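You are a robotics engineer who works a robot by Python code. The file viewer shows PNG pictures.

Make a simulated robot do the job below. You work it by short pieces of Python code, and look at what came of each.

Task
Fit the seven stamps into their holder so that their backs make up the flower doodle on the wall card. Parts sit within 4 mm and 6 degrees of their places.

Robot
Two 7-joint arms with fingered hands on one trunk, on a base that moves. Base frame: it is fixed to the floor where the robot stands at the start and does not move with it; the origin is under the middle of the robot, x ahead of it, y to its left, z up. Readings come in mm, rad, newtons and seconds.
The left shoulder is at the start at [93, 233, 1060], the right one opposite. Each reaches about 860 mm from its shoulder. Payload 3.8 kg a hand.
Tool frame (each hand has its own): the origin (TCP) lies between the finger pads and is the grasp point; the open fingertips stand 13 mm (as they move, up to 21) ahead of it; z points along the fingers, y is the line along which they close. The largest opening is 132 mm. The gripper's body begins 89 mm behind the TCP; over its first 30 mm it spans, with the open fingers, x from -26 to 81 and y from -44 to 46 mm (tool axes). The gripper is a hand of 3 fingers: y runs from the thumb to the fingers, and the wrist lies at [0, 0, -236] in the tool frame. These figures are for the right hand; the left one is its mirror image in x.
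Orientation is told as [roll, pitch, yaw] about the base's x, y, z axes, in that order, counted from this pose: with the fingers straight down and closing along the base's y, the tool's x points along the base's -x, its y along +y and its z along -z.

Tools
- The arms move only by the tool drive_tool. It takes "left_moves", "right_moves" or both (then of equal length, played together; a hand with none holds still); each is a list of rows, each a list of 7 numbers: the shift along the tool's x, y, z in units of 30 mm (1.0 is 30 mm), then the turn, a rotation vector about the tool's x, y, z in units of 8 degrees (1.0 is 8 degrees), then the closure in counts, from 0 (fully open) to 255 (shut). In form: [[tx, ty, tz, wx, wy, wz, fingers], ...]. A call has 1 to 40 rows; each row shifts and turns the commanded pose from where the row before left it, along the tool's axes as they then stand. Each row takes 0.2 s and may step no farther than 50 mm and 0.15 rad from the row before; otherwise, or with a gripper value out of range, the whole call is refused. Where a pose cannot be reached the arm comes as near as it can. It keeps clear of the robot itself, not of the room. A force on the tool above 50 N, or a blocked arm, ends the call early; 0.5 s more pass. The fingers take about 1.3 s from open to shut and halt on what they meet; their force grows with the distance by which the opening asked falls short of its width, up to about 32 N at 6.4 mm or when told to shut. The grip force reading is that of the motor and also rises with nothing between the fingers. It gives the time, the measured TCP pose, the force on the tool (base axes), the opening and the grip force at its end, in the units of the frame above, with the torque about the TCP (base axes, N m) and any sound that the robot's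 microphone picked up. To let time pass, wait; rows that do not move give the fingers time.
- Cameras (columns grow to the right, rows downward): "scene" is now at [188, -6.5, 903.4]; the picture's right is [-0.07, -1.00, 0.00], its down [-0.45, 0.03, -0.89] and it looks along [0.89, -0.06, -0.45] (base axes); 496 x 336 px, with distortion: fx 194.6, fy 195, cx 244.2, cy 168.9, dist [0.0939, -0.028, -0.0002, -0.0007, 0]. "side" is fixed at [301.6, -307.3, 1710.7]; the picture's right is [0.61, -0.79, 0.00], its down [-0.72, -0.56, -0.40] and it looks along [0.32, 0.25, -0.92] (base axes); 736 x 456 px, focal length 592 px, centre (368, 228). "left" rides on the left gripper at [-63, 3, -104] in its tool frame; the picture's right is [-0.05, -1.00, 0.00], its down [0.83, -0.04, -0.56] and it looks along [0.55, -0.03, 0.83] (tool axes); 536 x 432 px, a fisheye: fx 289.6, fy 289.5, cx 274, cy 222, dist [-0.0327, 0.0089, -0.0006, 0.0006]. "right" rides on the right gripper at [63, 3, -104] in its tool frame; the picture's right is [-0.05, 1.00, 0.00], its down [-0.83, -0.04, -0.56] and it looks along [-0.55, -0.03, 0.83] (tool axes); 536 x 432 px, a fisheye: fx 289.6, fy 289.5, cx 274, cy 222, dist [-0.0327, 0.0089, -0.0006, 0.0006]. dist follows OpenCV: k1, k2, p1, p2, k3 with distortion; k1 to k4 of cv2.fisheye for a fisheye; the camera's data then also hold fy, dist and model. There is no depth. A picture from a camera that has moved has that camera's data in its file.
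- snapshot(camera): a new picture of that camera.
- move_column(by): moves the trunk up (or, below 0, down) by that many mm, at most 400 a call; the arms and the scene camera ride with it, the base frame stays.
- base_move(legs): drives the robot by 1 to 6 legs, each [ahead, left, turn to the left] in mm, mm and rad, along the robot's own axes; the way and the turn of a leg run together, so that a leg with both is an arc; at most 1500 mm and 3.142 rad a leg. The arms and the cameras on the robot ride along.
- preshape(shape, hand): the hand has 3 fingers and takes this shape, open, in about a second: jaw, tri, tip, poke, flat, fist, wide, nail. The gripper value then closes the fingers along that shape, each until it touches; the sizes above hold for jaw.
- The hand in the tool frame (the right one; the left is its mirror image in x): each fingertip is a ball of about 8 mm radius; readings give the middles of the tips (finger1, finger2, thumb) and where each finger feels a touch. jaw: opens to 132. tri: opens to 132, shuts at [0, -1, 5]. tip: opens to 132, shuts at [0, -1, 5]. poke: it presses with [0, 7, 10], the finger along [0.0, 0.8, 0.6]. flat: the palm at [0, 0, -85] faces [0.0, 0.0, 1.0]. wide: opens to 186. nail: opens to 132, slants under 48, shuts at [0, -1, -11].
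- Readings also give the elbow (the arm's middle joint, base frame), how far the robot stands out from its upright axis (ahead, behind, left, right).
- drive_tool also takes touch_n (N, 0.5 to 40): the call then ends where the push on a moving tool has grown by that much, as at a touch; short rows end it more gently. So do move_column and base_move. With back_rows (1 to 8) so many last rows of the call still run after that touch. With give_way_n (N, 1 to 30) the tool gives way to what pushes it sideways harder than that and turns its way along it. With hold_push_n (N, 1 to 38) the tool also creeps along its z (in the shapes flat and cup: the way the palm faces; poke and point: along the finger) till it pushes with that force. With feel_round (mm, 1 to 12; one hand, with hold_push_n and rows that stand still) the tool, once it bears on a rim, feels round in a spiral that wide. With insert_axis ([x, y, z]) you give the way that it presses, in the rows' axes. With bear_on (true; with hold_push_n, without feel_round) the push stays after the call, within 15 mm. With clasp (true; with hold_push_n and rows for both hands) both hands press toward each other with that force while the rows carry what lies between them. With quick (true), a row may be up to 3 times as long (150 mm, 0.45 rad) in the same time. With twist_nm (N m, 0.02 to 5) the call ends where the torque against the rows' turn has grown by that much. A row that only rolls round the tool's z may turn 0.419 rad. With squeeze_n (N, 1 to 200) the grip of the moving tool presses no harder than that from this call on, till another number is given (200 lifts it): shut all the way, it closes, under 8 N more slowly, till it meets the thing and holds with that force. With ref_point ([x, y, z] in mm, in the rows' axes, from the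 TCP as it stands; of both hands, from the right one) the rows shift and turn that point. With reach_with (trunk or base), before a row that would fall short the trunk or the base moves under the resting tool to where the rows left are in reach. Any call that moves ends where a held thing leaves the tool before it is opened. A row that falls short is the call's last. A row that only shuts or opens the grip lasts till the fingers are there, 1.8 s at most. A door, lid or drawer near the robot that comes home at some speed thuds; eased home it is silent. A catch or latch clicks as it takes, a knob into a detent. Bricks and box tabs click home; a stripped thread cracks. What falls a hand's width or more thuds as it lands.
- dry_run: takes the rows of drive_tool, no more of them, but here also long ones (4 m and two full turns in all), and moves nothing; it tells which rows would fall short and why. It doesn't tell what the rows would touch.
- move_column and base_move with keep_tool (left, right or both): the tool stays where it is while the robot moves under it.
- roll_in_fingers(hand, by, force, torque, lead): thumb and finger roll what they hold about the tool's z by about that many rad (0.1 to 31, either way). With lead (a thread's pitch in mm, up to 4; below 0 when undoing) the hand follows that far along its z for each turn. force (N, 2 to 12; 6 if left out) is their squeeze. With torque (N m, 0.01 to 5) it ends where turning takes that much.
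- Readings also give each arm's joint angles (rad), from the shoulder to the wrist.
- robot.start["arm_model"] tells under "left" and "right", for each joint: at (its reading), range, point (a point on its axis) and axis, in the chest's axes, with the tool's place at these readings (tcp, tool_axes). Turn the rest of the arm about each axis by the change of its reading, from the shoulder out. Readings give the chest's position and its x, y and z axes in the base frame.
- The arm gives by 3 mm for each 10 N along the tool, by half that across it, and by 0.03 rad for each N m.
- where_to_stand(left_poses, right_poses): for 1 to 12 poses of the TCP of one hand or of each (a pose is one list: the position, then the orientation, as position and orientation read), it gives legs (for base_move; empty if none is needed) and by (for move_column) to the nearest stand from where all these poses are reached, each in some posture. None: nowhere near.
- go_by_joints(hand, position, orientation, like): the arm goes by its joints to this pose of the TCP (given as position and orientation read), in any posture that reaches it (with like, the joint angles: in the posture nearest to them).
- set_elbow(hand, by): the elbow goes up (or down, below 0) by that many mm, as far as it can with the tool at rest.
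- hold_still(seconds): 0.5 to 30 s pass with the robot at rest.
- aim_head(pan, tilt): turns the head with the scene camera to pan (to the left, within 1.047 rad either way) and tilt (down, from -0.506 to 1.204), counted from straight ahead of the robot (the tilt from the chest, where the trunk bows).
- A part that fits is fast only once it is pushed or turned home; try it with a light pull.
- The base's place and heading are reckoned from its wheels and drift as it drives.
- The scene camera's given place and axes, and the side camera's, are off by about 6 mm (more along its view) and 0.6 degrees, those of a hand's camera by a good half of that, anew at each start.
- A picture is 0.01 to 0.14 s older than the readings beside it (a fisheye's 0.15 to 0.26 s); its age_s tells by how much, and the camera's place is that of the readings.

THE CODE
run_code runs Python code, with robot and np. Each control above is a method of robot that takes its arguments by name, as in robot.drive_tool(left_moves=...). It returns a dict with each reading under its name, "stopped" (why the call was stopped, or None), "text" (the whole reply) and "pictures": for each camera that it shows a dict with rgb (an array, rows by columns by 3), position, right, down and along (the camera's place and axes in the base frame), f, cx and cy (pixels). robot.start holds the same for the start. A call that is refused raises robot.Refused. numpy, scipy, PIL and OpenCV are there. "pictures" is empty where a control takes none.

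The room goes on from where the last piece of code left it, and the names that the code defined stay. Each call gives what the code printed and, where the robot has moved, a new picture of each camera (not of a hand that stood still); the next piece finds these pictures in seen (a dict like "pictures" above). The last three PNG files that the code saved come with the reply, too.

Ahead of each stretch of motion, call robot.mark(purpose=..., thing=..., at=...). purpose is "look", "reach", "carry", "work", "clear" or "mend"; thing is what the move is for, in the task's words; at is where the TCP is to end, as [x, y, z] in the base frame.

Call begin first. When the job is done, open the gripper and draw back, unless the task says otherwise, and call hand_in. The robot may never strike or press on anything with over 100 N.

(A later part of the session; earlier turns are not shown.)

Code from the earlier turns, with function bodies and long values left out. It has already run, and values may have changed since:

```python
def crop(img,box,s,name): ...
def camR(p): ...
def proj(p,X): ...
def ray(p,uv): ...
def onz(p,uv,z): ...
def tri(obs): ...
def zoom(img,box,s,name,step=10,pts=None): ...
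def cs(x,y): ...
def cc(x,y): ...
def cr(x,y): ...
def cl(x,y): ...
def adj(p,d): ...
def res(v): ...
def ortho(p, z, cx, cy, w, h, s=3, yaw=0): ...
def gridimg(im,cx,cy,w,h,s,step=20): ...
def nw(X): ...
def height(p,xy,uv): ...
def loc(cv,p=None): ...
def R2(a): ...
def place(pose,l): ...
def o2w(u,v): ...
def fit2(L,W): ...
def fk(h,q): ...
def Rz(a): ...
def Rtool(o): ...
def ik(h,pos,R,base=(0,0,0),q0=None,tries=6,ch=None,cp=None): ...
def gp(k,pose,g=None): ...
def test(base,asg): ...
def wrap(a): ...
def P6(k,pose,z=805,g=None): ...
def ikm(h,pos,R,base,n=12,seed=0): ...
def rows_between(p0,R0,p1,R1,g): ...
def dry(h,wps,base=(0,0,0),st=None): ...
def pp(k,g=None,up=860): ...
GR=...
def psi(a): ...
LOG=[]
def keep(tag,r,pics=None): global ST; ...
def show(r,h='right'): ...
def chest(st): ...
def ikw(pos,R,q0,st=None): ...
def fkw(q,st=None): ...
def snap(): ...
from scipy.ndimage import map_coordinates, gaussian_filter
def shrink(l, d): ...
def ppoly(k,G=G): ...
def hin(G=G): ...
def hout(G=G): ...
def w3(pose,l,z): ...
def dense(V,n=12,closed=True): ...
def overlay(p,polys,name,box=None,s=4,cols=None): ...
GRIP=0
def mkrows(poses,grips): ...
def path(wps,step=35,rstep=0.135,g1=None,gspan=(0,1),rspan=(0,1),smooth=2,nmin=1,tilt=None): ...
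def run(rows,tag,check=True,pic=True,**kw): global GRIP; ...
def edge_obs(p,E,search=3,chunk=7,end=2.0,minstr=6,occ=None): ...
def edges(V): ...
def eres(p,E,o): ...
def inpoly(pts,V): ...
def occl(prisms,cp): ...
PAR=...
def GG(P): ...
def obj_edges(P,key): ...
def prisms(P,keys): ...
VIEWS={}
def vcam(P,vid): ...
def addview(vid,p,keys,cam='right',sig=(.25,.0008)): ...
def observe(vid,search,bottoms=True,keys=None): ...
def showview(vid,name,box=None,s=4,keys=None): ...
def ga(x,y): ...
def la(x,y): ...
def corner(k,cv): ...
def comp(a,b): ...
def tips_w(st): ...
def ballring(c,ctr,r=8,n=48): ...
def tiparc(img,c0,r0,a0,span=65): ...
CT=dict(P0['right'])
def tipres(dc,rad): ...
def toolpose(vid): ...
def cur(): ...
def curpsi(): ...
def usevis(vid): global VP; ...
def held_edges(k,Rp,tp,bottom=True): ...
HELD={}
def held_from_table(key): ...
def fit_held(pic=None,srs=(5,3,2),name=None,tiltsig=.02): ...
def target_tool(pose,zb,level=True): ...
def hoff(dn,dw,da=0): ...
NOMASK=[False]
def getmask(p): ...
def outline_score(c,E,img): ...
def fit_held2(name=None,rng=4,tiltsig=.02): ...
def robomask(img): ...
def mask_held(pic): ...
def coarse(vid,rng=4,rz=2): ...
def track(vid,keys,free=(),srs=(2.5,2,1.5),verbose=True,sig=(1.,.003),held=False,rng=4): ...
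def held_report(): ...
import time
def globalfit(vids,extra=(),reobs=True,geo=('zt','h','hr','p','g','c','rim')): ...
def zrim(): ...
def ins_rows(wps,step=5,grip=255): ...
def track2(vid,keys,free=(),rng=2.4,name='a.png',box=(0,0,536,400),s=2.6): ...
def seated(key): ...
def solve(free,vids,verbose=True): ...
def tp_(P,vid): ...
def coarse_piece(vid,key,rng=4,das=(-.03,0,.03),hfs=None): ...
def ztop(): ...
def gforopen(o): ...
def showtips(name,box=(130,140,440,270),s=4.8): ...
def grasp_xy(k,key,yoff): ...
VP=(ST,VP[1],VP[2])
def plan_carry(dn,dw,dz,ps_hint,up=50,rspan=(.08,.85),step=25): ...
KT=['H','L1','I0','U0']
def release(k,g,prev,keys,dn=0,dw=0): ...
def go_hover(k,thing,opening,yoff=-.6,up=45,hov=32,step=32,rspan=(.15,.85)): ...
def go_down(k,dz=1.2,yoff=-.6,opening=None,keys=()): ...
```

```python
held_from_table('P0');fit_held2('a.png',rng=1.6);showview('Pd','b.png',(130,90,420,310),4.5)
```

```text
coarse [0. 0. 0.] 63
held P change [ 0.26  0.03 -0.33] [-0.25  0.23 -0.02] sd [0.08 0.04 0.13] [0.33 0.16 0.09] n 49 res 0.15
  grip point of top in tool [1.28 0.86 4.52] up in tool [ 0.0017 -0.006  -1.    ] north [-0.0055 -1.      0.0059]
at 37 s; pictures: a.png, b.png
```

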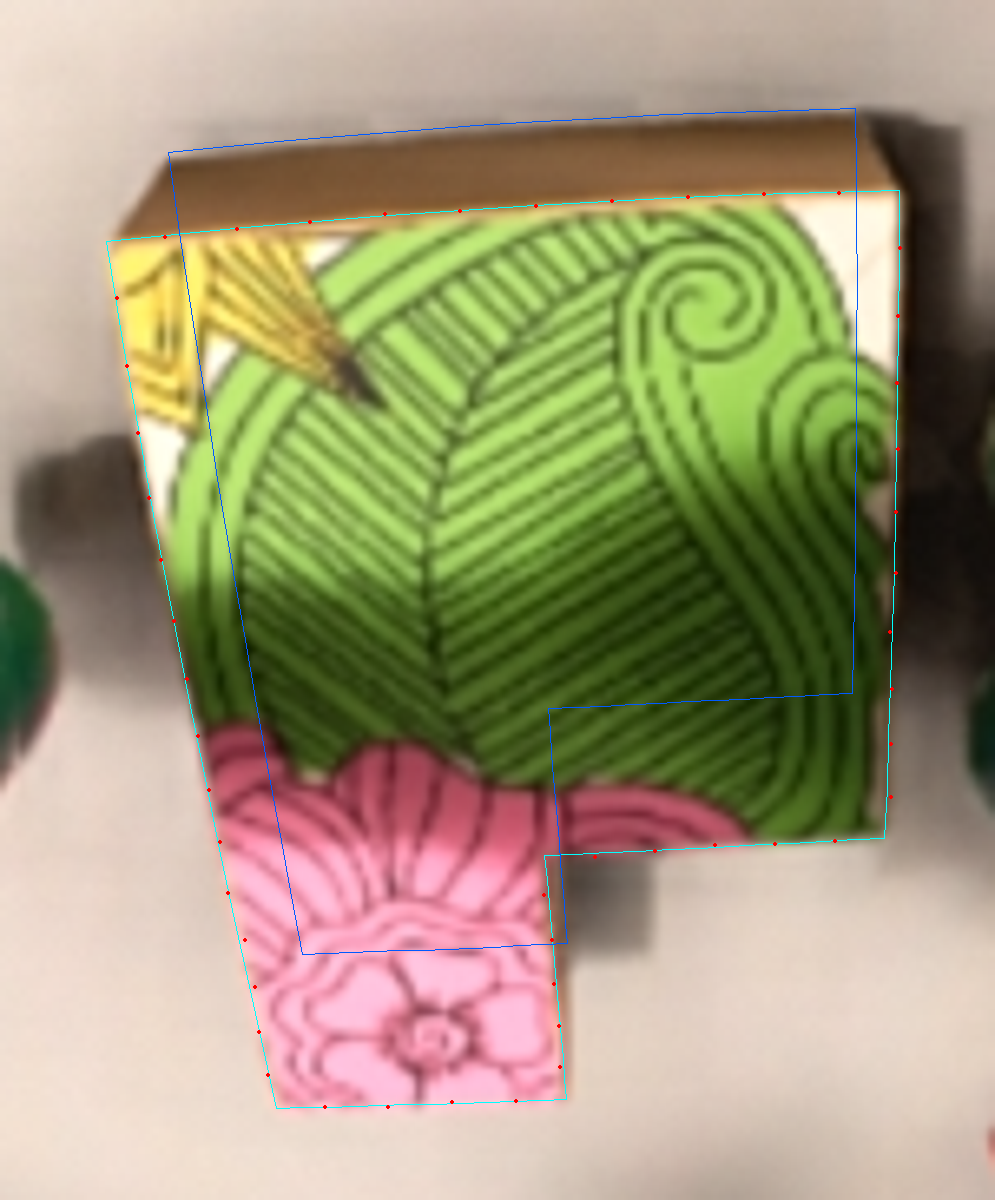

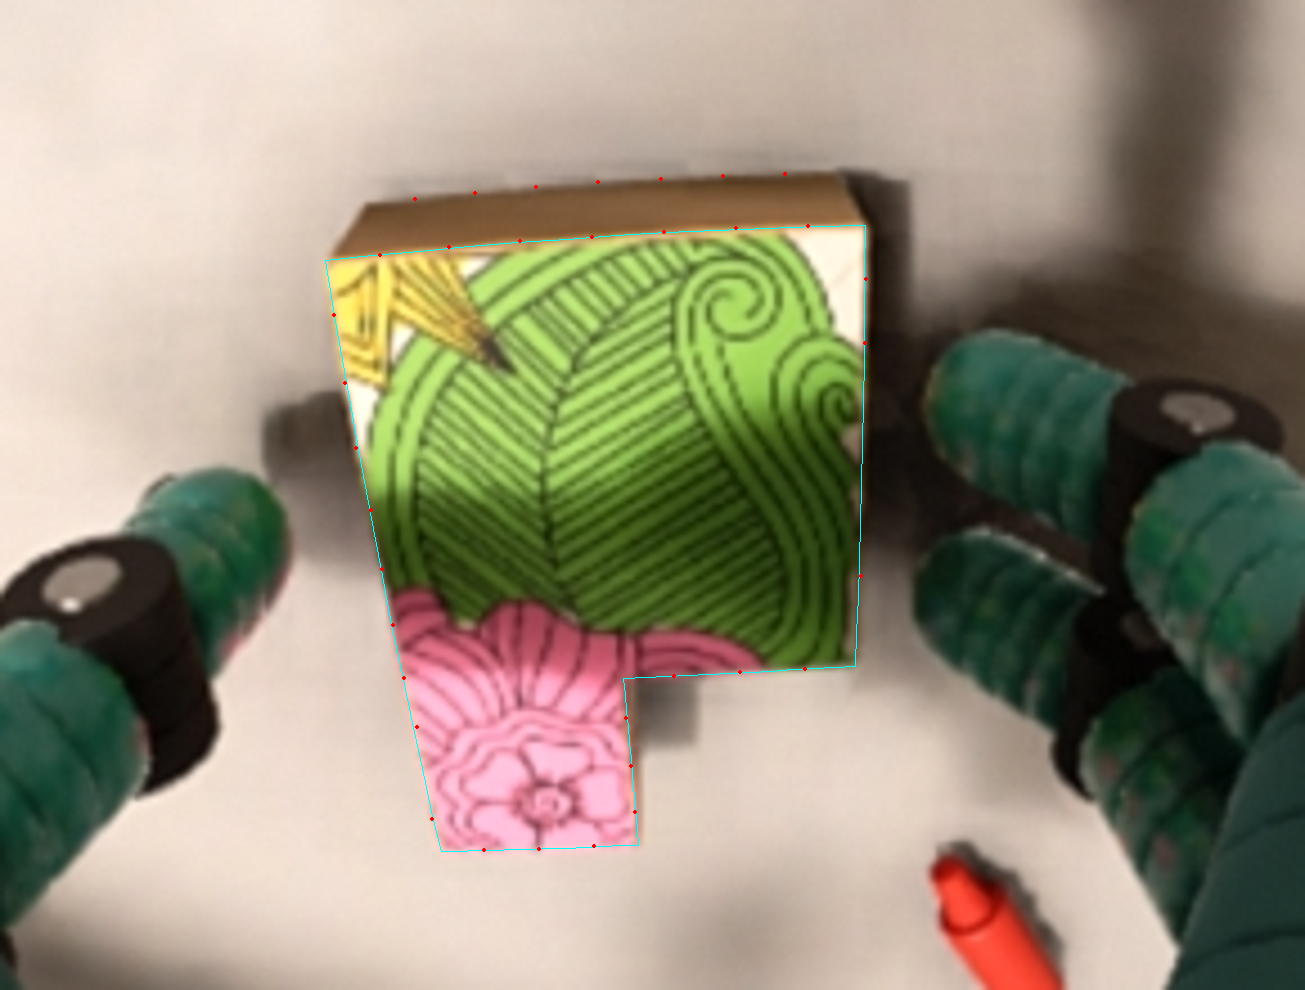

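```python
def grip_now(k,ztopt=-.5,yoff=-.6,xoff=0,sq=12):
    g=HELD['R']@np.r_[loc(GR[k][0])[0],0]+HELD['t'];d=g-[xoff,yoff,ztopt];d[np.abs(d)<.7]=0;print('shift',d.round(2))
    rows=([[*map(float,d/30),0,0,0,GRIP],[0,0,0,0,0,0,GRIP]] if d.any() else [])+[[0,0,0,0,0,0,255]]
    p,R=cur();r=run(rows,k+'_grip',check=False,squeeze_n=sq)
    global VP
    VP=(ST,p+R@d,R);HELD['t']=HELD['t']-d;fit_held2('a.png',rng=3.2)
grip_now('P')
rows,pt=plan_carry(0,-3,17,111,up=55)
print(len(rows),robot.dry_run(right_moves=rows)['text'])
```

```text
shift [1.28 1.46 5.02]
stopped None
  position [427.9, 127.7, 799.9]
  orientation [0.002, 0.006, -2.357]
  contact_force [0.4, 0.3, 0.3]
  wrist_torque [-0.03, 0.01, 0.03]
  opening 47.2
  finger_force 12.7
  fingertips [[12.1, 31.8, 4.5], [-13.0, 31.5, 4.5], [-0.5, -31.8, 3.5]]
  joint angles [1.845, 0.805, -1.175, 1.703, -1.658, 1.623, -0.565]
  elbow [463.8, -170.1, 1024.1]
  > right_touch: [[10.9, 26.7, 5.5], [-11.7, 26.2, 4.9], [0.4, -24.6, 3.9]]
coarse [ 0.  -1.6 -0.8] 48
held P change [ 0.46  0.52 -1.31] [0.49 1.32 0.12] sd [0.09 0.05 0.16] [0.51 0.18 0.12] n 43 res 0.11
  grip point of top in tool [-1.14 -0.85 -2.11] up in tool [-0.0214  0.0025 -0.9998] north [-0.0033 -1.     -0.0024]
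target [ 401.6 -158.5  831.3] 110.8 tilt [ 0.0191  0.0099 -0.    ]
19 every row is in reach
right fingertips at the last pose, as now bent (base frame): [[377.0, -181.0, 826.0], [368.0, -158.0, 826.0], [432.0, -147.0, 827.0]]
at 39 s; pictures: scene, right, side, a.png
```

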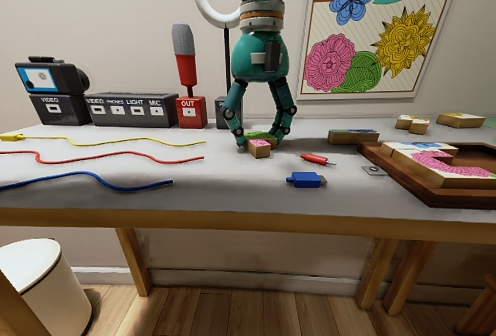

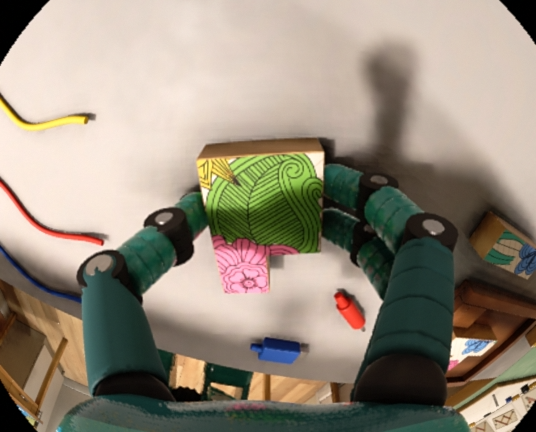

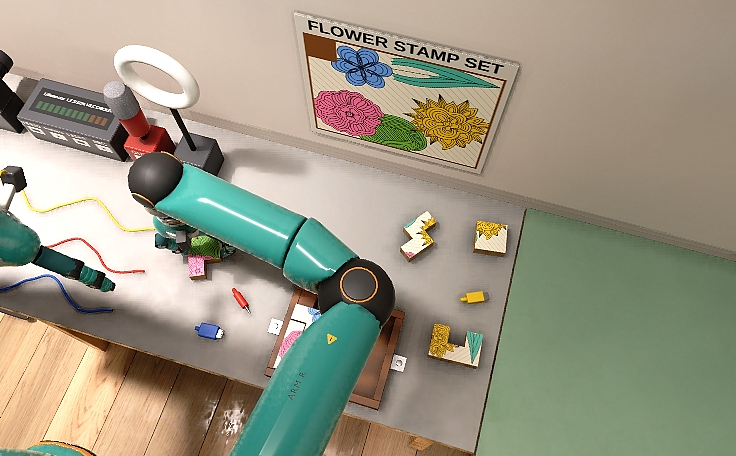

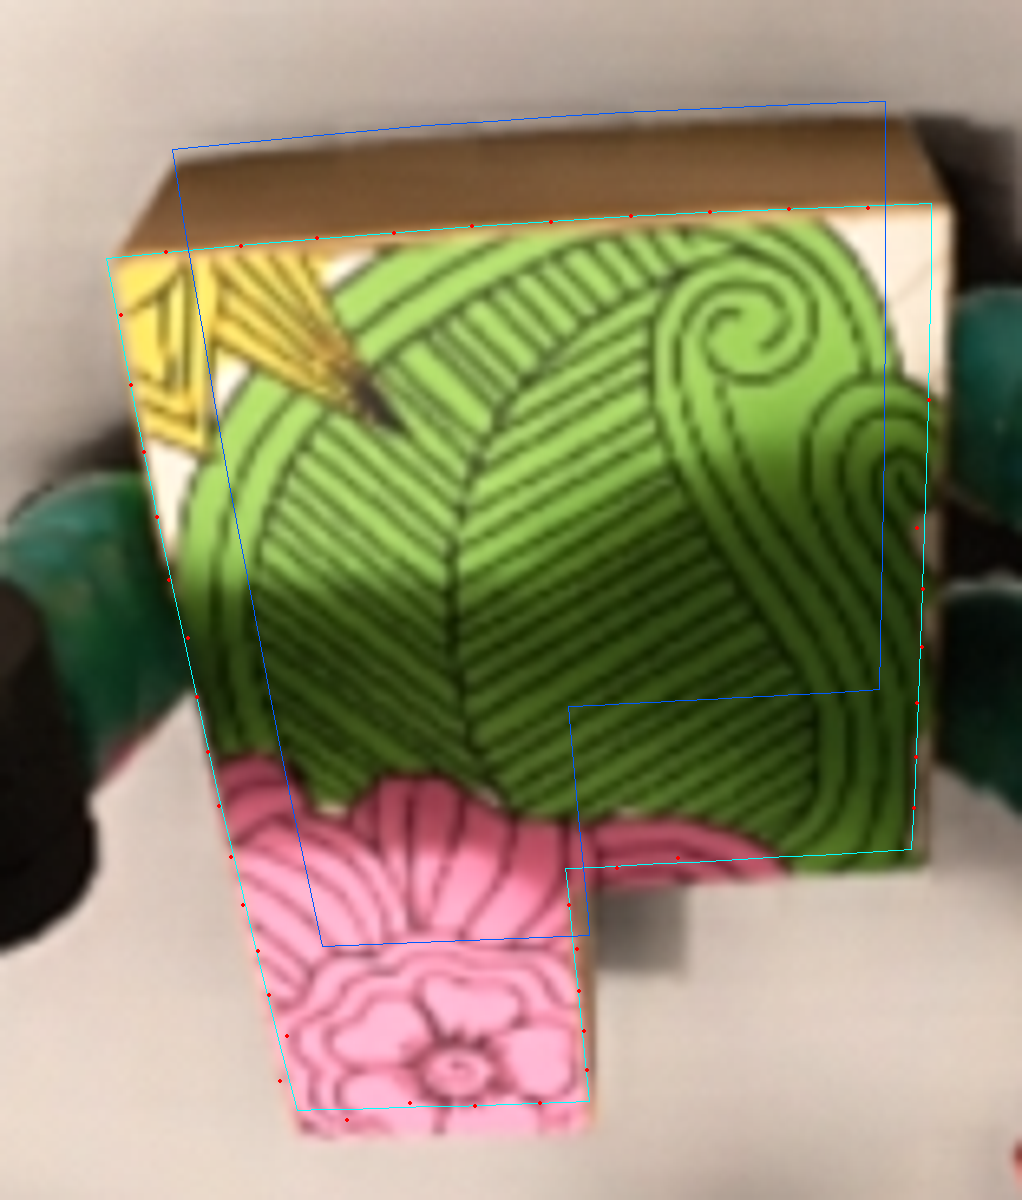

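```python
def fit_held2(name=None,rng=4,tiltsig=.012,rz=None):
    pic=LOG[-1][2]['right'];c=adj(CT,PAR['dc']);k=HELD['k'];img=gaussian_filter(pic['rgb'].astype(float),(.8,.8,0))
    ctr=np.r_[loc(GR[k][0])[0],0];R0,t0=HELD['R'],HELD['t'];rz=rng if rz is None else rz;best=None
    def smp(Q): return np.stack([map_coordinates(img[...,i],[Q[:,1],Q[:,0]],order=1,mode='nearest') for i in range(3)],-1)
    g=np.arange(-rng,rng+.1,.8);gz=np.arange(-rz,rz+.1,.8);D=np.array(np.meshgrid(g,g,gz)).reshape(3,-1).T
    for da in (-.025,0,.025):
        Rp=Rz(da)@R0;tb=t0+R0@ctr-Rp@ctr;E0=held_edges(k,Rp,tb);E0=E0[:len(E0)//2];X3=[];NR=[]
        for a,b in E0:
            n=max(2,int(np.linalg.norm(b-a)/1.5));x=a+(b-a)*np.linspace(.05,.95,n)[:,None];uv=proj(c,x);t=uv[-1]-uv[0];t/=np.linalg.norm(t);X3.append(x);NR.append(np.tile([-t[1],t[0]],(n,1)))
        X3=np.vstack(X3);NR=np.tile(np.vstack(NR),(len(D),1));uv=proj(c,(X3[None]+D[:,None]).reshape(-1,3))
        a_=(smp(uv+1.3*NR)+smp(uv+2.3*NR))/2;b_=(smp(uv-1.3*NR)+smp(uv-2.3*NR))/2
        sc=np.minimum(np.linalg.norm(a_-b_,axis=1),90).reshape(len(D),-1).mean(1);j=sc.argmax()
        if best is None or sc[j]>best[0]:best=(sc[j],Rp,tb+D[j],np.r_[da,D[j]])
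    print('coarse',np.round(best[3],2),round(best[0]));HELD.update(R=best[1],t=best[2]);NOMASK[0]=True
    try: fit_held(srs=(2,1.5,1.5),name=name,tiltsig=tiltsig)
    finally: NOMASK[0]=False
def level_held():
    k=HELD['k'];ctr=np.r_[loc(GR[k][0])[0],0];g=HELD['R']@ctr+HELD['t'];n=HELD['R'][:,0].copy();n[2]=0;n/=np.linalg.norm(n);u=np.array([0,0,-1.])
    HELD['R']=np.c_[n,np.cross(u,n),u];HELD['t']=g-HELD['R']@ctr
level_held();fit_held2('a.png',rng=4)
track('Pg',['I0','H'],held=True,rng=4);print(cur()[0])
rows,pt=plan_carry(0,-3,17,111,up=55)
print(len(rows),robot.dry_run(right_moves=rows)['text'])
```

```text
coarse [ 0.   0.8  0.8 -2.4] 67
held P change [-0.08 -0.03 -0.4 ] [-0.06 -0.24 -0.07] sd [0.08 0.04 0.12] [0.3  0.14 0.1 ] n 49 res 0.17
  grip point of top in tool [-0.43 -0.09 -4.86] up in tool [ 0.0041 -0.001  -1.    ] north [-0.0044 -1.      0.001 ]
coarse [ 0.8  0.8 -2. ] 46
v_Pg [-0.9809 -1.6399  1.6609 -0.0024  0.0012 -0.006 ] +- [0.459 0.235 0.446 0.001 0.001 0.001]
Pg {'I0': (21, 0.17), 'H': (77, 0.09)}
[428.27753206 128.28338448 797.40651836]
target [ 402.  -157.6  828.6] 110.7 tilt [-0.0035 -0.0024 -0.    ]
19 every row is in reach
right fingertips at the last pose, as now bent (base frame): [[376.0, -179.0, 827.0], [367.0, -156.0, 827.0], [431.0, -145.0, 828.0]]
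at 39 s; pictures: scene, side, a.png
```

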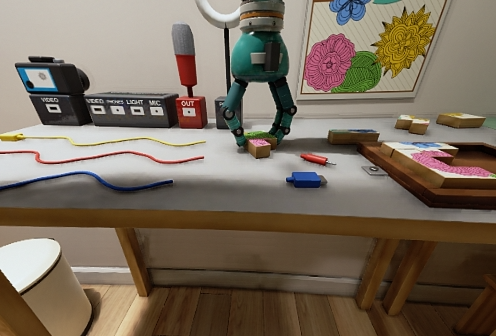

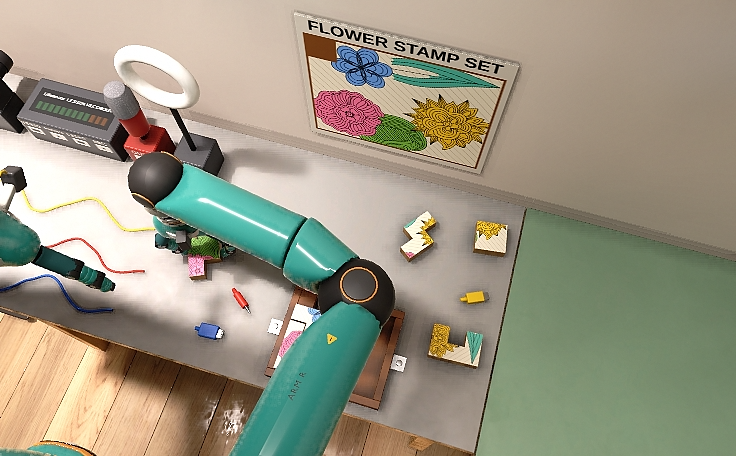

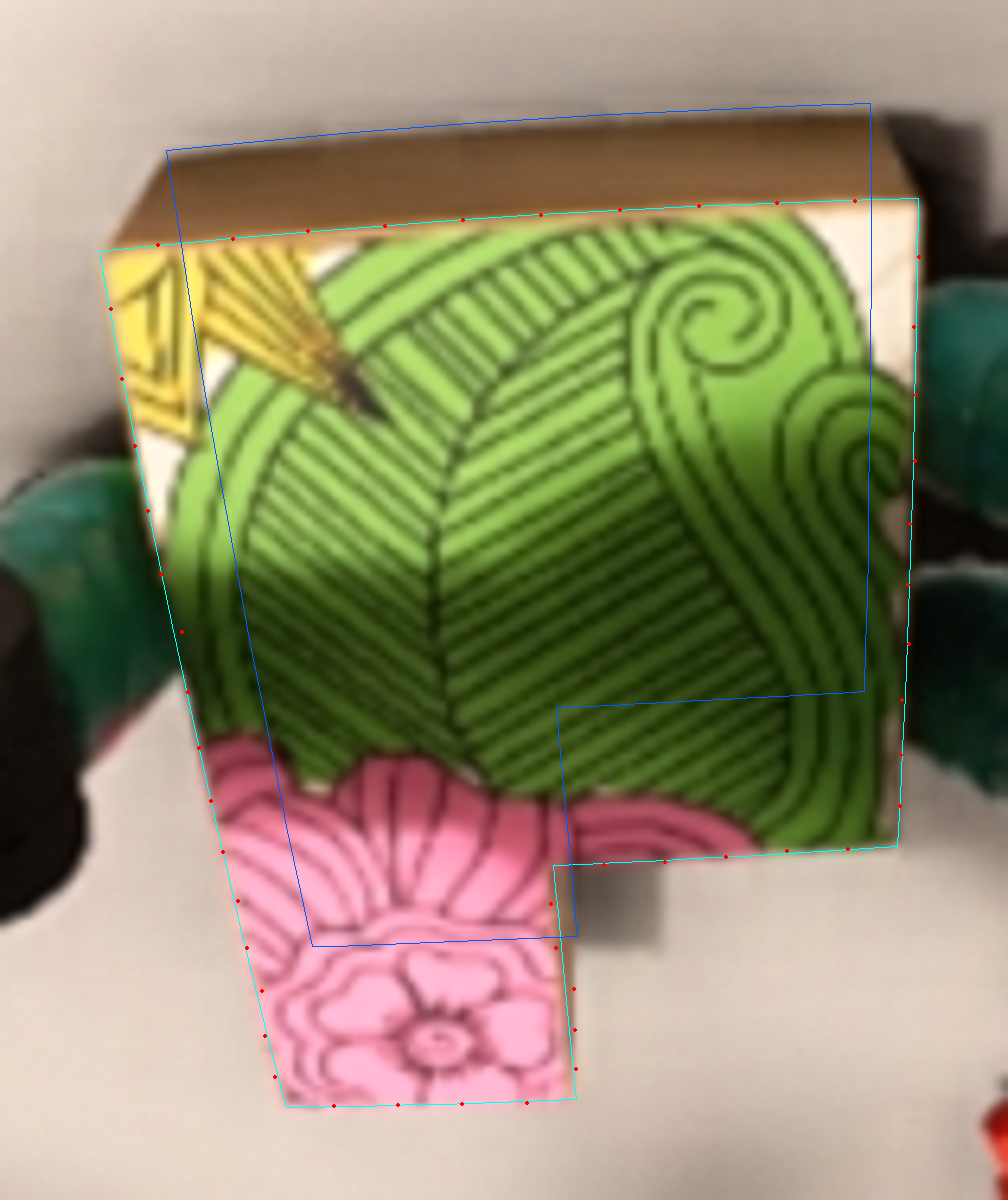

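```python
def snap():
    time.sleep(.6)
    return robot.snapshot(camera='right')['pictures']['right']
robot.mark(purpose='carry',thing='P-shaped stamp (green leaf)',at=[float(pt[0]),float(pt[1]),809])
r=run(rows,'P_over')
KP=['H','L1','T1','I0']
track2('Po',KP,rng=4);print(cur()[0],ST['right_position'],LOG[-1][2]['right']['age_s'])
```

```text
stopped None
  position [401.6, -154.6, 830.9]
  orientation [-0.003, 0.0, 1.933]
  contact_force [-0.2, -0.5, -1.0]
  wrist_torque [-0.02, 0.02, -0.01]
  opening 46.8
  finger_force 11.9
  fingertips [[12.1, 31.8, 4.5], [-13.0, 31.5, 4.5], [0.2, -31.5, 3.9]]
  joint angles [1.541, 1.789, -1.025, 2.445, -1.45, 1.388, 1.213]
  elbow [371.5, -447.0, 1115.4]
  > right_touch: [[11.4, 26.6, 4.0], [-11.6, 25.9, 5.7], [0.3, -24.7, 3.7]]
coarse [ 0.02 -0.8   0.    0.8 ] 62
held P change [ 0.41  0.34 -0.49] [ 0.14  0.06 -1.02] sd [0.09 0.04 0.13] [0.37 0.15 0.09] n 49 res 0.26
  grip point of top in tool [-0.81  0.01 -4.57] up in tool [ 0.003   0.0015 -1.    ] north [ 0.0028 -1.     -0.0015]
coarse [-0.8  0.8  1. ] 54
v_Po [ 0.5192  1.1598 -0.5724 -0.0009  0.0026 -0.0013] +- [0.18  0.185 0.094 0.001 0.001 0.001]
Po {'H': (95, 0.11), 'L1': (11, 0.16), 'T1': (13, 0.15), 'I0': (16, 0.2)}
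held bottom vs nominal: north,west [0.31 0.8 ] yaw deg -0.39 z over rim [18.3 18.1 17.8 18.  18.1 18.2]
[ 401.0469052  -154.42801353  829.8809419 ] [401.6, -154.6, 830.9] 0.209
at 43 s; pictures: scene, right, side, a.png
```

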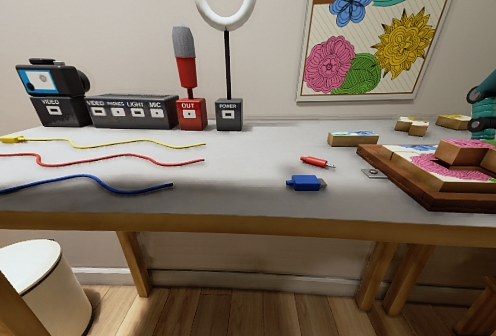

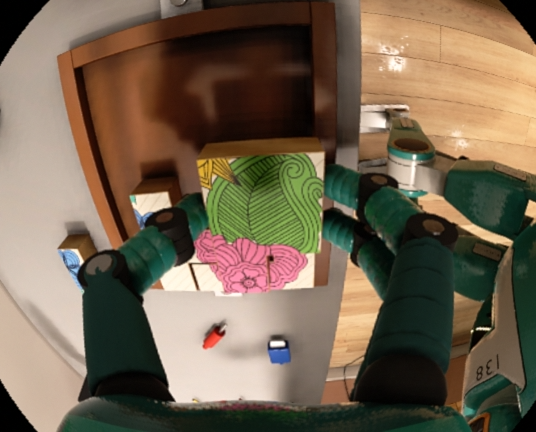

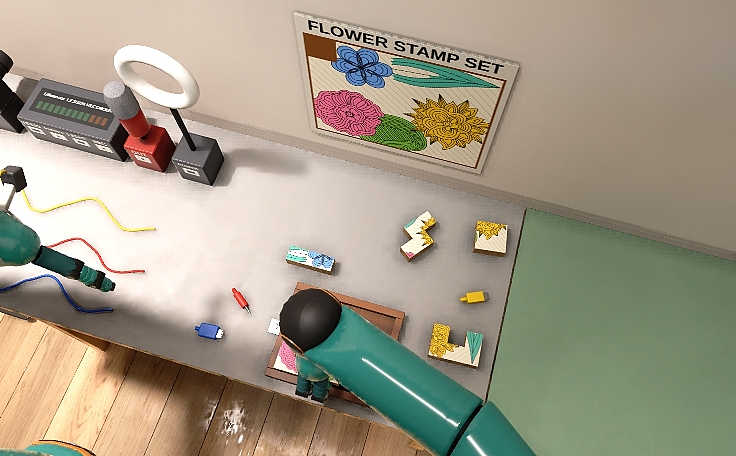

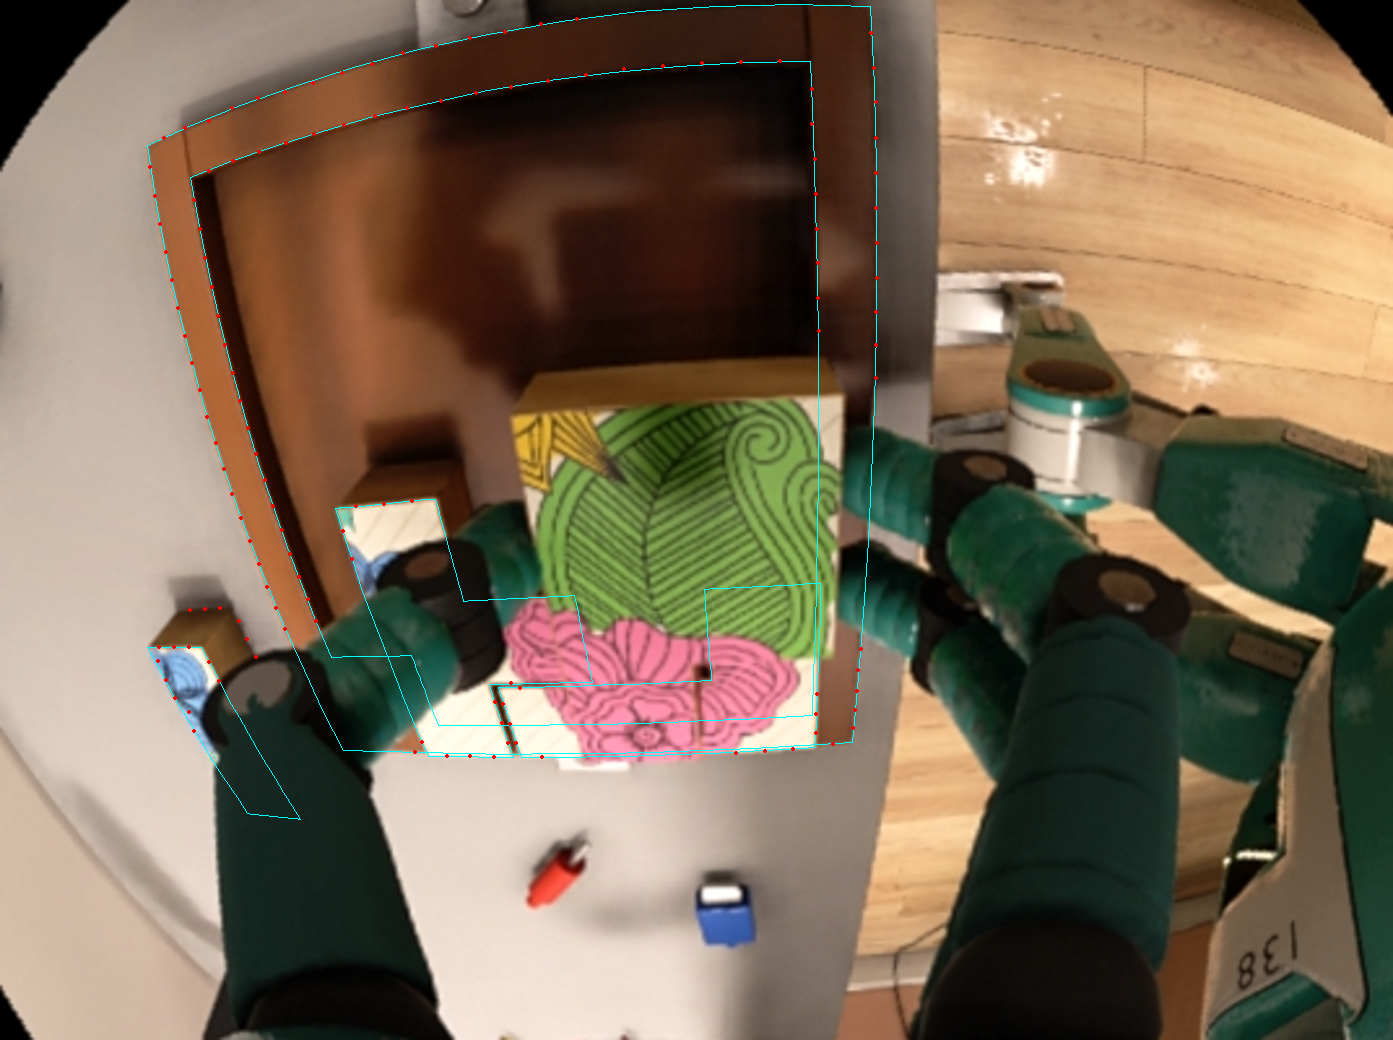

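```python
rows=ins_rows([(0,-2.2,16),(0,-2.2,3)],step=4.5)
r=run(rows,'P_in',touch_n=3)
track2('Pi',KP,rng=3.2,box=(60,0,400,340),s=3.6)
```

```text
stopped None
  position [401.9, -157.4, 817.6]
  orientation [0.005, 0.01, 1.942]
  contact_force [-0.3, 0.3, -0.6]
  wrist_torque [-0.03, 0.01, 0.02]
  opening 46.8
  finger_force 12.3
  fingertips [[12.1, 31.8, 4.5], [-13.0, 31.5, 4.5], [0.2, -31.5, 3.9]]
  joint angles [1.508, 1.775, -1.042, 2.442, -1.492, 1.374, 1.208]
  elbow [374.3, -447.0, 1109.6]
  > right_touch: [[11.2, 26.0, 4.9], [-12.4, 25.4, 4.8], [-0.2, -25.2, 4.7]]
coarse [0. 0. 0. 0.] 63
held P change [ 0.13 -0.02 -0.28] [-0.41 -0.04 -0.08] sd [0.09 0.04 0.13] [0.37 0.18 0.1 ] n 46 res 0.24
  grip point of top in tool [-0.68 -0.03 -4.84] up in tool [ 0.0036 -0.0056 -1.    ] north [ 0.0014 -1.      0.0056]
coarse [-1.6 -0.   2. ] 52
v_Pi [ 1.5408  1.3895 -1.1651 -0.0016 -0.0006 -0.0008] +- [0.149 0.16  0.073 0.001 0.001 0.001]
Pi {'H': (96, 0.09), 'L1': (18, 0.11), 'T1': (15, 0.18), 'I0': (17, 0.25)}
held bottom vs nominal: north,west [-0.61 -3.17] yaw deg 0.25 z over rim [5.1 5.4 5.8 5.7 5.4 5.3]
at 45 s; pictures: scene, right, side, a.png
```

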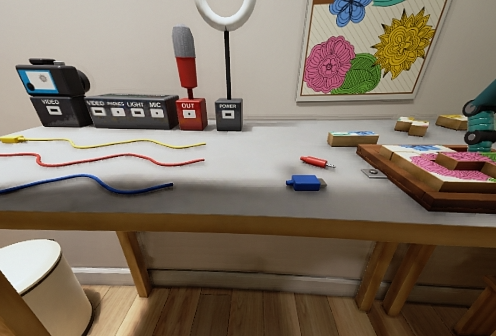

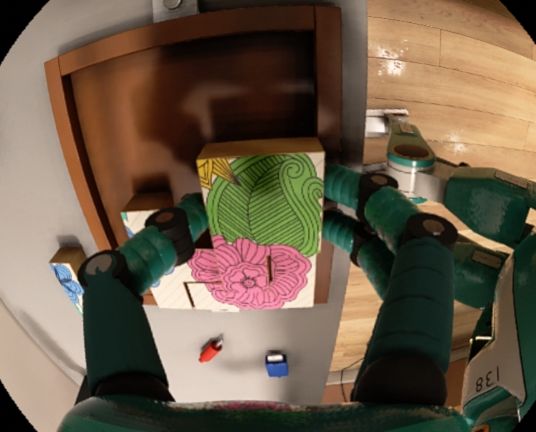

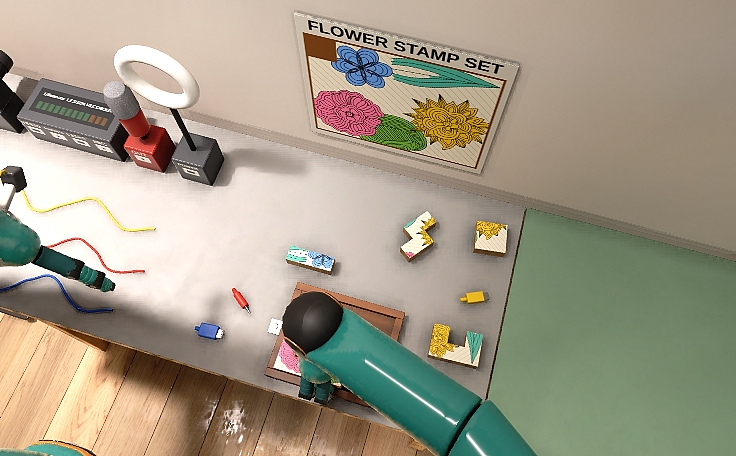

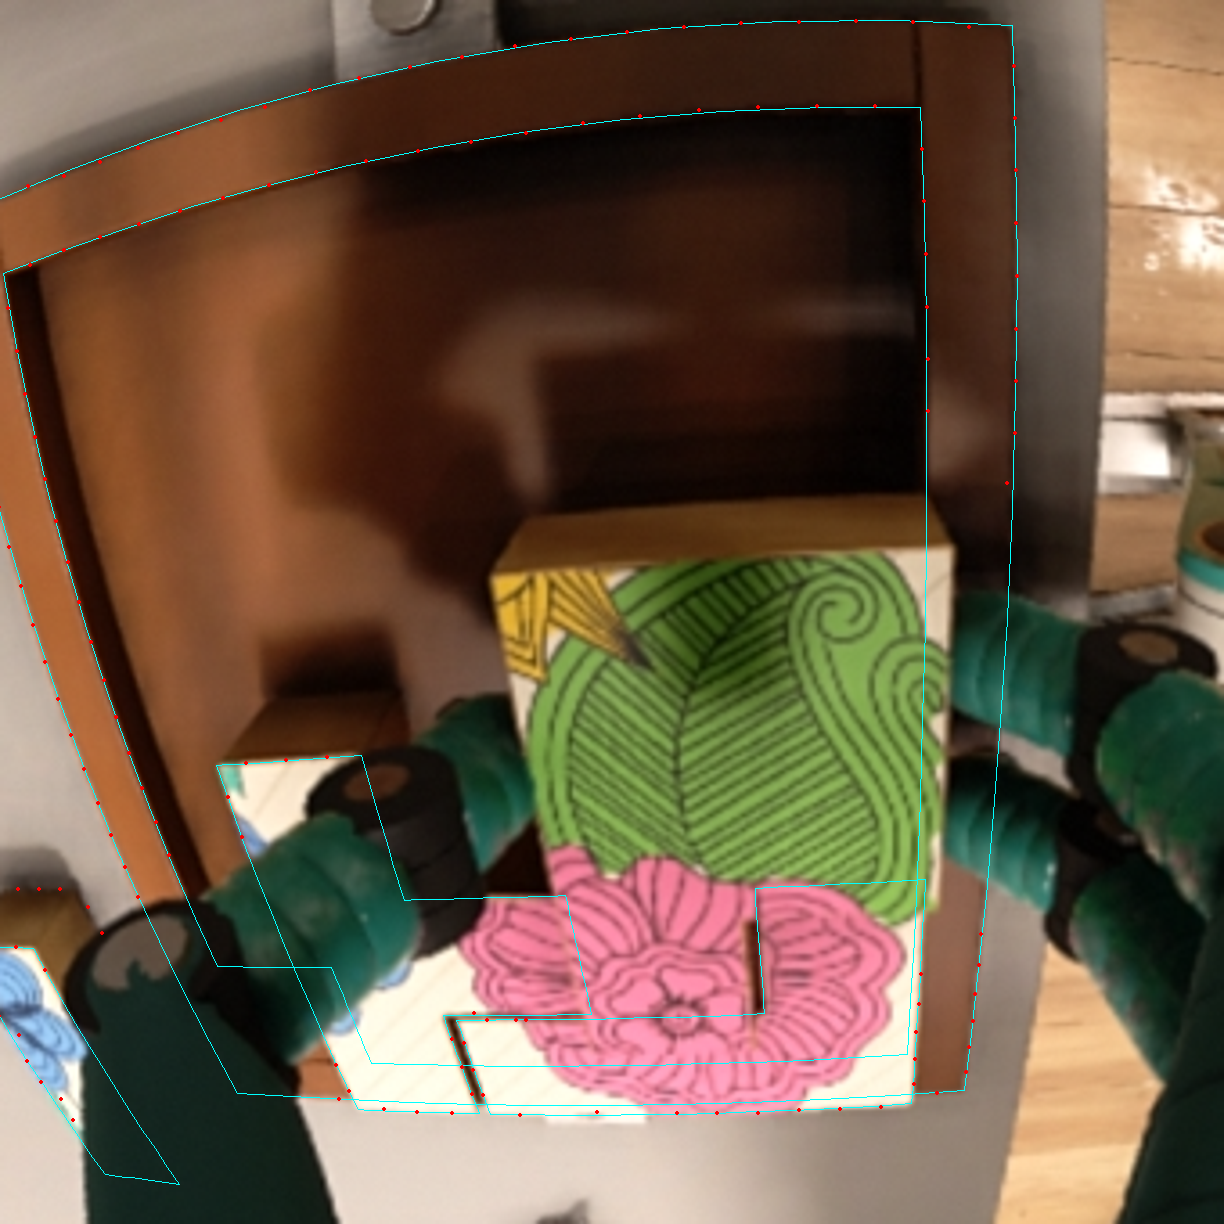

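```python
old=LOG[-1][2]['right'];time.sleep(1.0);sn=robot.snapshot(camera='right');new=sn['pictures']['right']
print(sn['text'][:300]);print(old['position'],new['position'],np.abs(old['rgb'].astype(float)-new['rgb']).mean())
LOG[-1][2]['right']=new
track2('Pi',KP,rng=3.2,name=None)
print([(l[0],l[1]['clock'],l[1]['chest position']) for l in LOG[-8:]])
```

```text
taken
[ 423.6 -217.1  919.8] [ 423.6 -217.1  919.8] 5.825284745255206
coarse [0. 0. 0. 0.] 62
held P change [ 0.02 -0.01 -0.02] [-0.25  0.01 -0.03] sd [0.09 0.04 0.13] [0.36 0.17 0.09] n 45 res 0.2
  grip point of top in tool [-0.66 -0.05 -4.86] up in tool [ 0.0034 -0.01   -0.9999] north [ 0.0009 -0.9999  0.01  ]
coarse [-1.6 -0.   2. ] 51
v_Pi [ 1.5097  1.3858 -1.1822 -0.0017 -0.0004 -0.0008] +- [0.15  0.16  0.073 0.001 0.001 0.001]
Pi {'H': (96, 0.09), 'L1': (18, 0.12), 'T1': (15, 0.19), 'I0': (17, 0.22)}
held bottom vs nominal: north,west [-0.69 -3.19] yaw deg 0.28 z over rim [5.  5.3 6.  5.8 5.5 5.4]
[('T_in', 31.1, [-7.0, -42.7, 1050.3]), ('T_in2', 32.4, [-7.0, -42.7, 1050.3]), ('T_rel', 33.5, [-7.0, -42.7, 1050.3]), ('P_hover', 36.4, [-6.5, -43.0, 1048.2]), ('P_down', 37.3, [-6.5, -43.0, 1048.2]), ('P_grip', 39.2, [-6.5, -43.0, 1048.2]), ('P_over', 43.5, [-8.7, -41.7, 1051.2]), ('P_in', 44.7, [-8.7, -41.8, 1051.2])]
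at 45 s; pictures: none, as the robot has not moved
```

```python
level_held()
rows=ins_rows([(-.2,-1.5,1.5),(-.3,-.8,-1.2),(-.5,.4,-1.8)],step=2.5)
r=run(rows,'P_in2',touch_n=3,check=False)
track2('Pi2',KP,rng=3.2,name=None)
```

```text
stopped stopped in row 5 (right hand): the force on the tool changed by as much as was asked; the commanded pose now lies on the row's line, as far along as the tool got
  position [400.8, -157.9, 810.1]
  orientation [-0.002, 0.001, 1.932]
  contact_force [0.5, 0.5, 0.2]
  wrist_torque [0.06, 0.02, -0.01]
  opening 46.8
  finger_force 12.2
  fingertips [[12.1, 31.8, 4.5], [-13.0, 31.5, 4.5], [0.0, -32.3, 3.9]]
  joint angles [1.489, 1.775, -1.049, 2.447, -1.515, 1.347, 1.222]
  elbow [374.4, -449.4, 1109.5]
  > right_touch: [[11.4, 25.9, 5.1], [-11.9, 27.2, 5.5], [-0.3, -25.1, 4.0]]
coarse [0.  0.  0.  0.8] 72
held P change [ 0.14 -0.11 -0.48] [ 0.32  0.58 -0.  ] sd [0.08 0.04 0.13] [0.35 0.19 0.08] n 47 res 0.15
  grip point of top in tool [-0.52 -0.16 -4.67] up in tool [-0.0101  0.0056 -0.9999] north [ 0.0009 -1.     -0.0056]
coarse [-0.8  0.8 -1. ] 53
v_Pi2 [ 0.998  -0.1275  1.3854 -0.0021 -0.0011 -0.0011] +- [0.135 0.145 0.073 0.001 0.001 0.001]
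Pi2 {'H': (86, 0.09), 'L1': (21, 0.16), 'T1': (15, 0.2), 'I0': (19, 0.19)}
held bottom vs nominal: north,west [-0.62 -1.99] yaw deg -0.2 z over rim [-3.6 -2.9 -3.3 -3.8 -3.6 -3.8]
at 46 s; pictures: scene, right, side
```

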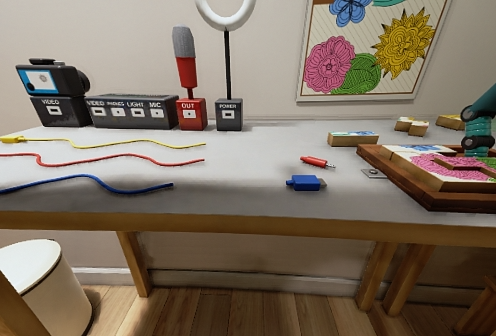

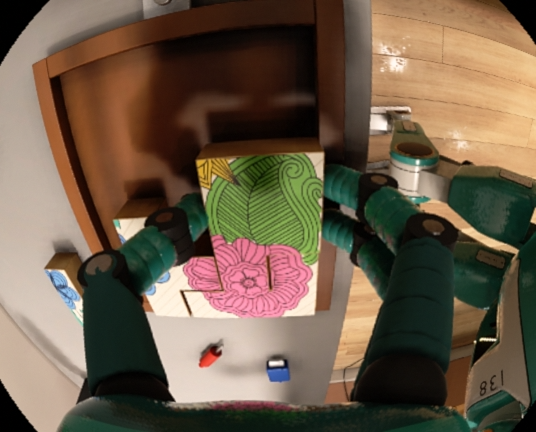

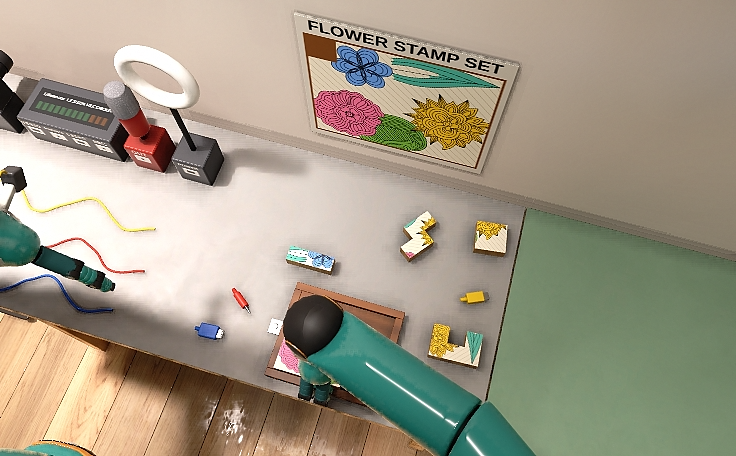

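```python
def nudge_rows(dn,dw,dz,da=0,n=2):
    p,R=cur();H=PAR['H'];d=Rz(H[2])@[dn,dw,dz]
    return mkrows([(p+d*(i+1)/n,Rz(da*(i+1)/n)@R) for i in range(n)],[GRIP]*n)
r=run(nudge_rows(0,2.7,.7),'P_in3',check=False)
track2('Pi3',KP,rng=3.2,name=None)
```

```text
stopped None
  position [400.2, -155.6, 809.8]
  orientation [-0.002, 0.001, 1.932]
  contact_force [1.1, 0.0, 0.6]
  wrist_torque [0.01, 0.0, 0.04]
  opening 46.8
  finger_force 11.9
  fingertips [[12.1, 31.8, 4.5], [-13.0, 31.5, 4.5], [0.0, -32.3, 3.9]]
  joint angles [1.492, 1.768, -1.047, 2.449, -1.517, 1.353, 1.23]
  elbow [380.0, -447.5, 1106.3]
  > right_touch: [[11.0, 26.6, 5.5], [-12.4, 25.7, 6.5], [-0.3, -24.8, 4.1]]
coarse [0. 0. 0. 0.] 70
held P change [-0.01 -0.   -0.04] [-0.05 -0.05 -0.09] sd [0.08 0.04 0.12] [0.34 0.17 0.08] n 48 res 0.14
  grip point of top in tool [-0.53 -0.18 -4.7 ] up in tool [-0.0093  0.0048 -0.9999] north [-0.0008 -1.     -0.0048]
coarse [-0.  -0.8  0. ] 52
v_Pi3 [ 0.4163 -0.5538  0.0164 -0.0006 -0.001   0.0003] +- [0.136 0.146 0.075 0.001 0.001 0.001]
Pi3 {'H': (86, 0.08), 'L1': (21, 0.2), 'T1': (14, 0.22), 'I0': (19, 0.15)}
held bottom vs nominal: north,west [-0.65 -1.18] yaw deg -0.2 z over rim [-3.5 -2.8 -3.2 -3.6 -3.4 -3.7]
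at 47 s; pictures: scene, side
```

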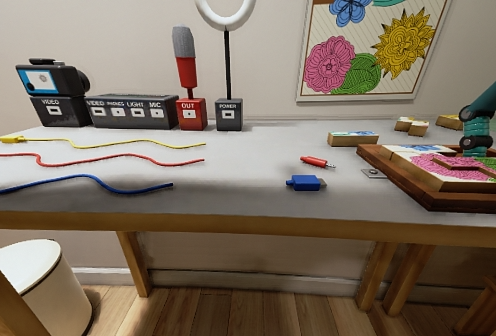

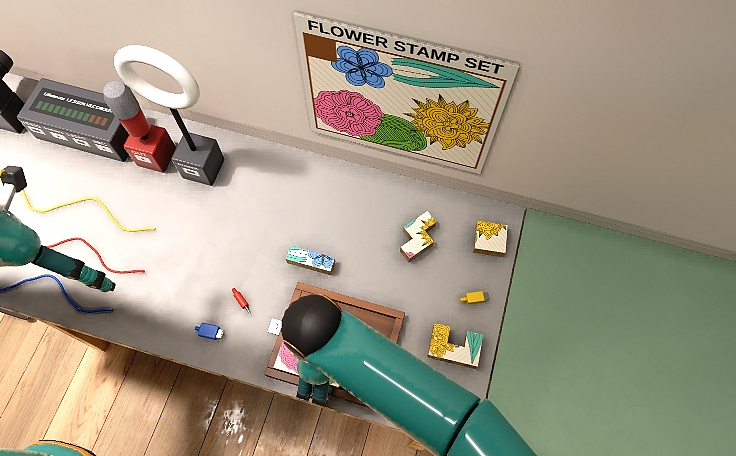

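```python
r=run(nudge_rows(0,2.0,.3),'P_in4',check=False)
track2('Pi4',KP,rng=3.2,name=None)
```

```text
stopped None
  position [399.9, -155.7, 812.0]
  orientation [0.0, 0.003, 1.932]
  contact_force [2.5, -3.2, 0.3]
  wrist_torque [-0.01, 0.04, 0.02]
  opening 46.8
  finger_force 11.9
  fingertips [[12.1, 31.8, 4.5], [-13.0, 31.5, 4.5], [0.0, -32.3, 3.9]]
  joint angles [1.494, 1.758, -1.045, 2.45, -1.52, 1.361, 1.241]
  elbow [378.6, -446.5, 1107.0]
  > right_touch: [[11.0, 26.3, 4.4], [-11.9, 27.1, 6.3], [-0.5, -24.6, 4.4]]
coarse [0. 0. 0. 0.] 70
held P change [ 0.16 -0.03 -0.13] [-0.46  0.   -0.04] sd [0.08 0.04 0.13] [0.37 0.16 0.08] n 47 res 0.13
  grip point of top in tool [-0.37 -0.22 -4.83] up in tool [-0.0093 -0.0033 -1.    ] north [-0.0014 -1.      0.0034]
coarse [-0.   0.8 -1. ] 52
v_Pi4 [-0.2962  0.0747  1.1234 -0.0018 -0.001  -0.0015] +- [0.133 0.143 0.075 0.001 0.001 0.001]
Pi4 {'H': (85, 0.1), 'L1': (21, 0.21), 'T1': (16, 0.21), 'I0': (20, 0.15)}
held bottom vs nominal: north,west [-0.83  1.22] yaw deg -0.11 z over rim [-3.7 -2.9 -2.9 -3.4 -3.4 -3.7]
at 48 s; pictures: scene, side
```

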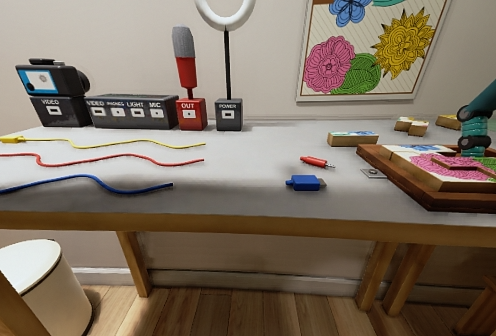

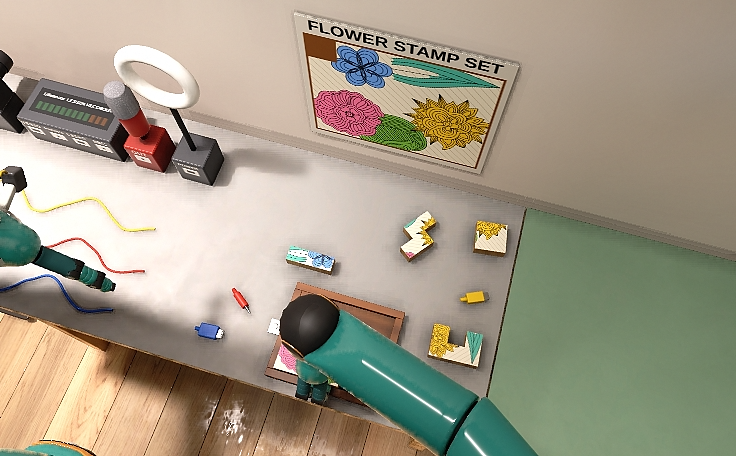

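```python
robot.mark(purpose='clear',thing='P-shaped stamp (green leaf)',at=[400,-156,811])
release('P',143,'Pi4',KP,-.8,1)
showview('Pr','a.png',(60,0,400,340),3.6)
```

```text
stopped None
  position [400.1, -155.9, 812.0]
  orientation [-0.001, -0.001, 1.932]
  contact_force [0.5, -0.3, -0.5]
  wrist_torque [0.04, 0.02, -0.01]
  opening 57.0
  finger_force 0.0
  fingertips [[11.9, 36.5, 4.8], [-12.4, 35.9, 5.2], [-0.6, -37.8, 4.6]]
  joint angles [1.492, 1.763, -1.045, 2.45, -1.518, 1.354, 1.236]
  elbow [380.5, -445.6, 1108.6]
coarse [-0.8  0.  -1. ] 51
coarse P1 [-0.02  0.    0.  ] 6.8076238320515605 64
v_Pr [-0.1163  0.1843  1.3891 -0.0002  0.0004  0.0015] +- [0.164 0.15  0.089 0.001 0.001 0.001]
L1 [ 437.6596 -143.3003    0.3625] +- [0.121 0.179 0.003]
T1 [ 439.0186 -143.3575    0.3648] +- [0.179 0.12  0.003]
P1 [ 437.8319 -143.413     0.3596] +- [0.067 0.12  0.002]
Pr {'H': (86, 0.09), 'L1': (33, 0.17), 'T1': (19, 0.07), 'I0': (17, 0.23), 'P1': (29, 0.22)}
L1 north,west [-0.52  1.2 ] yaw -0.21 range n -0.6 -0.4 w 1.0 1.3
T1 north,west [0.6  0.54] yaw -0.08 range n 0.5 0.6 w 0.5 0.6
P1 north,west [-0.47  1.18] yaw -0.37 range n -0.8 -0.2 w 1.0 1.3
at 49 s; pictures: scene, right, side, a.png
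```

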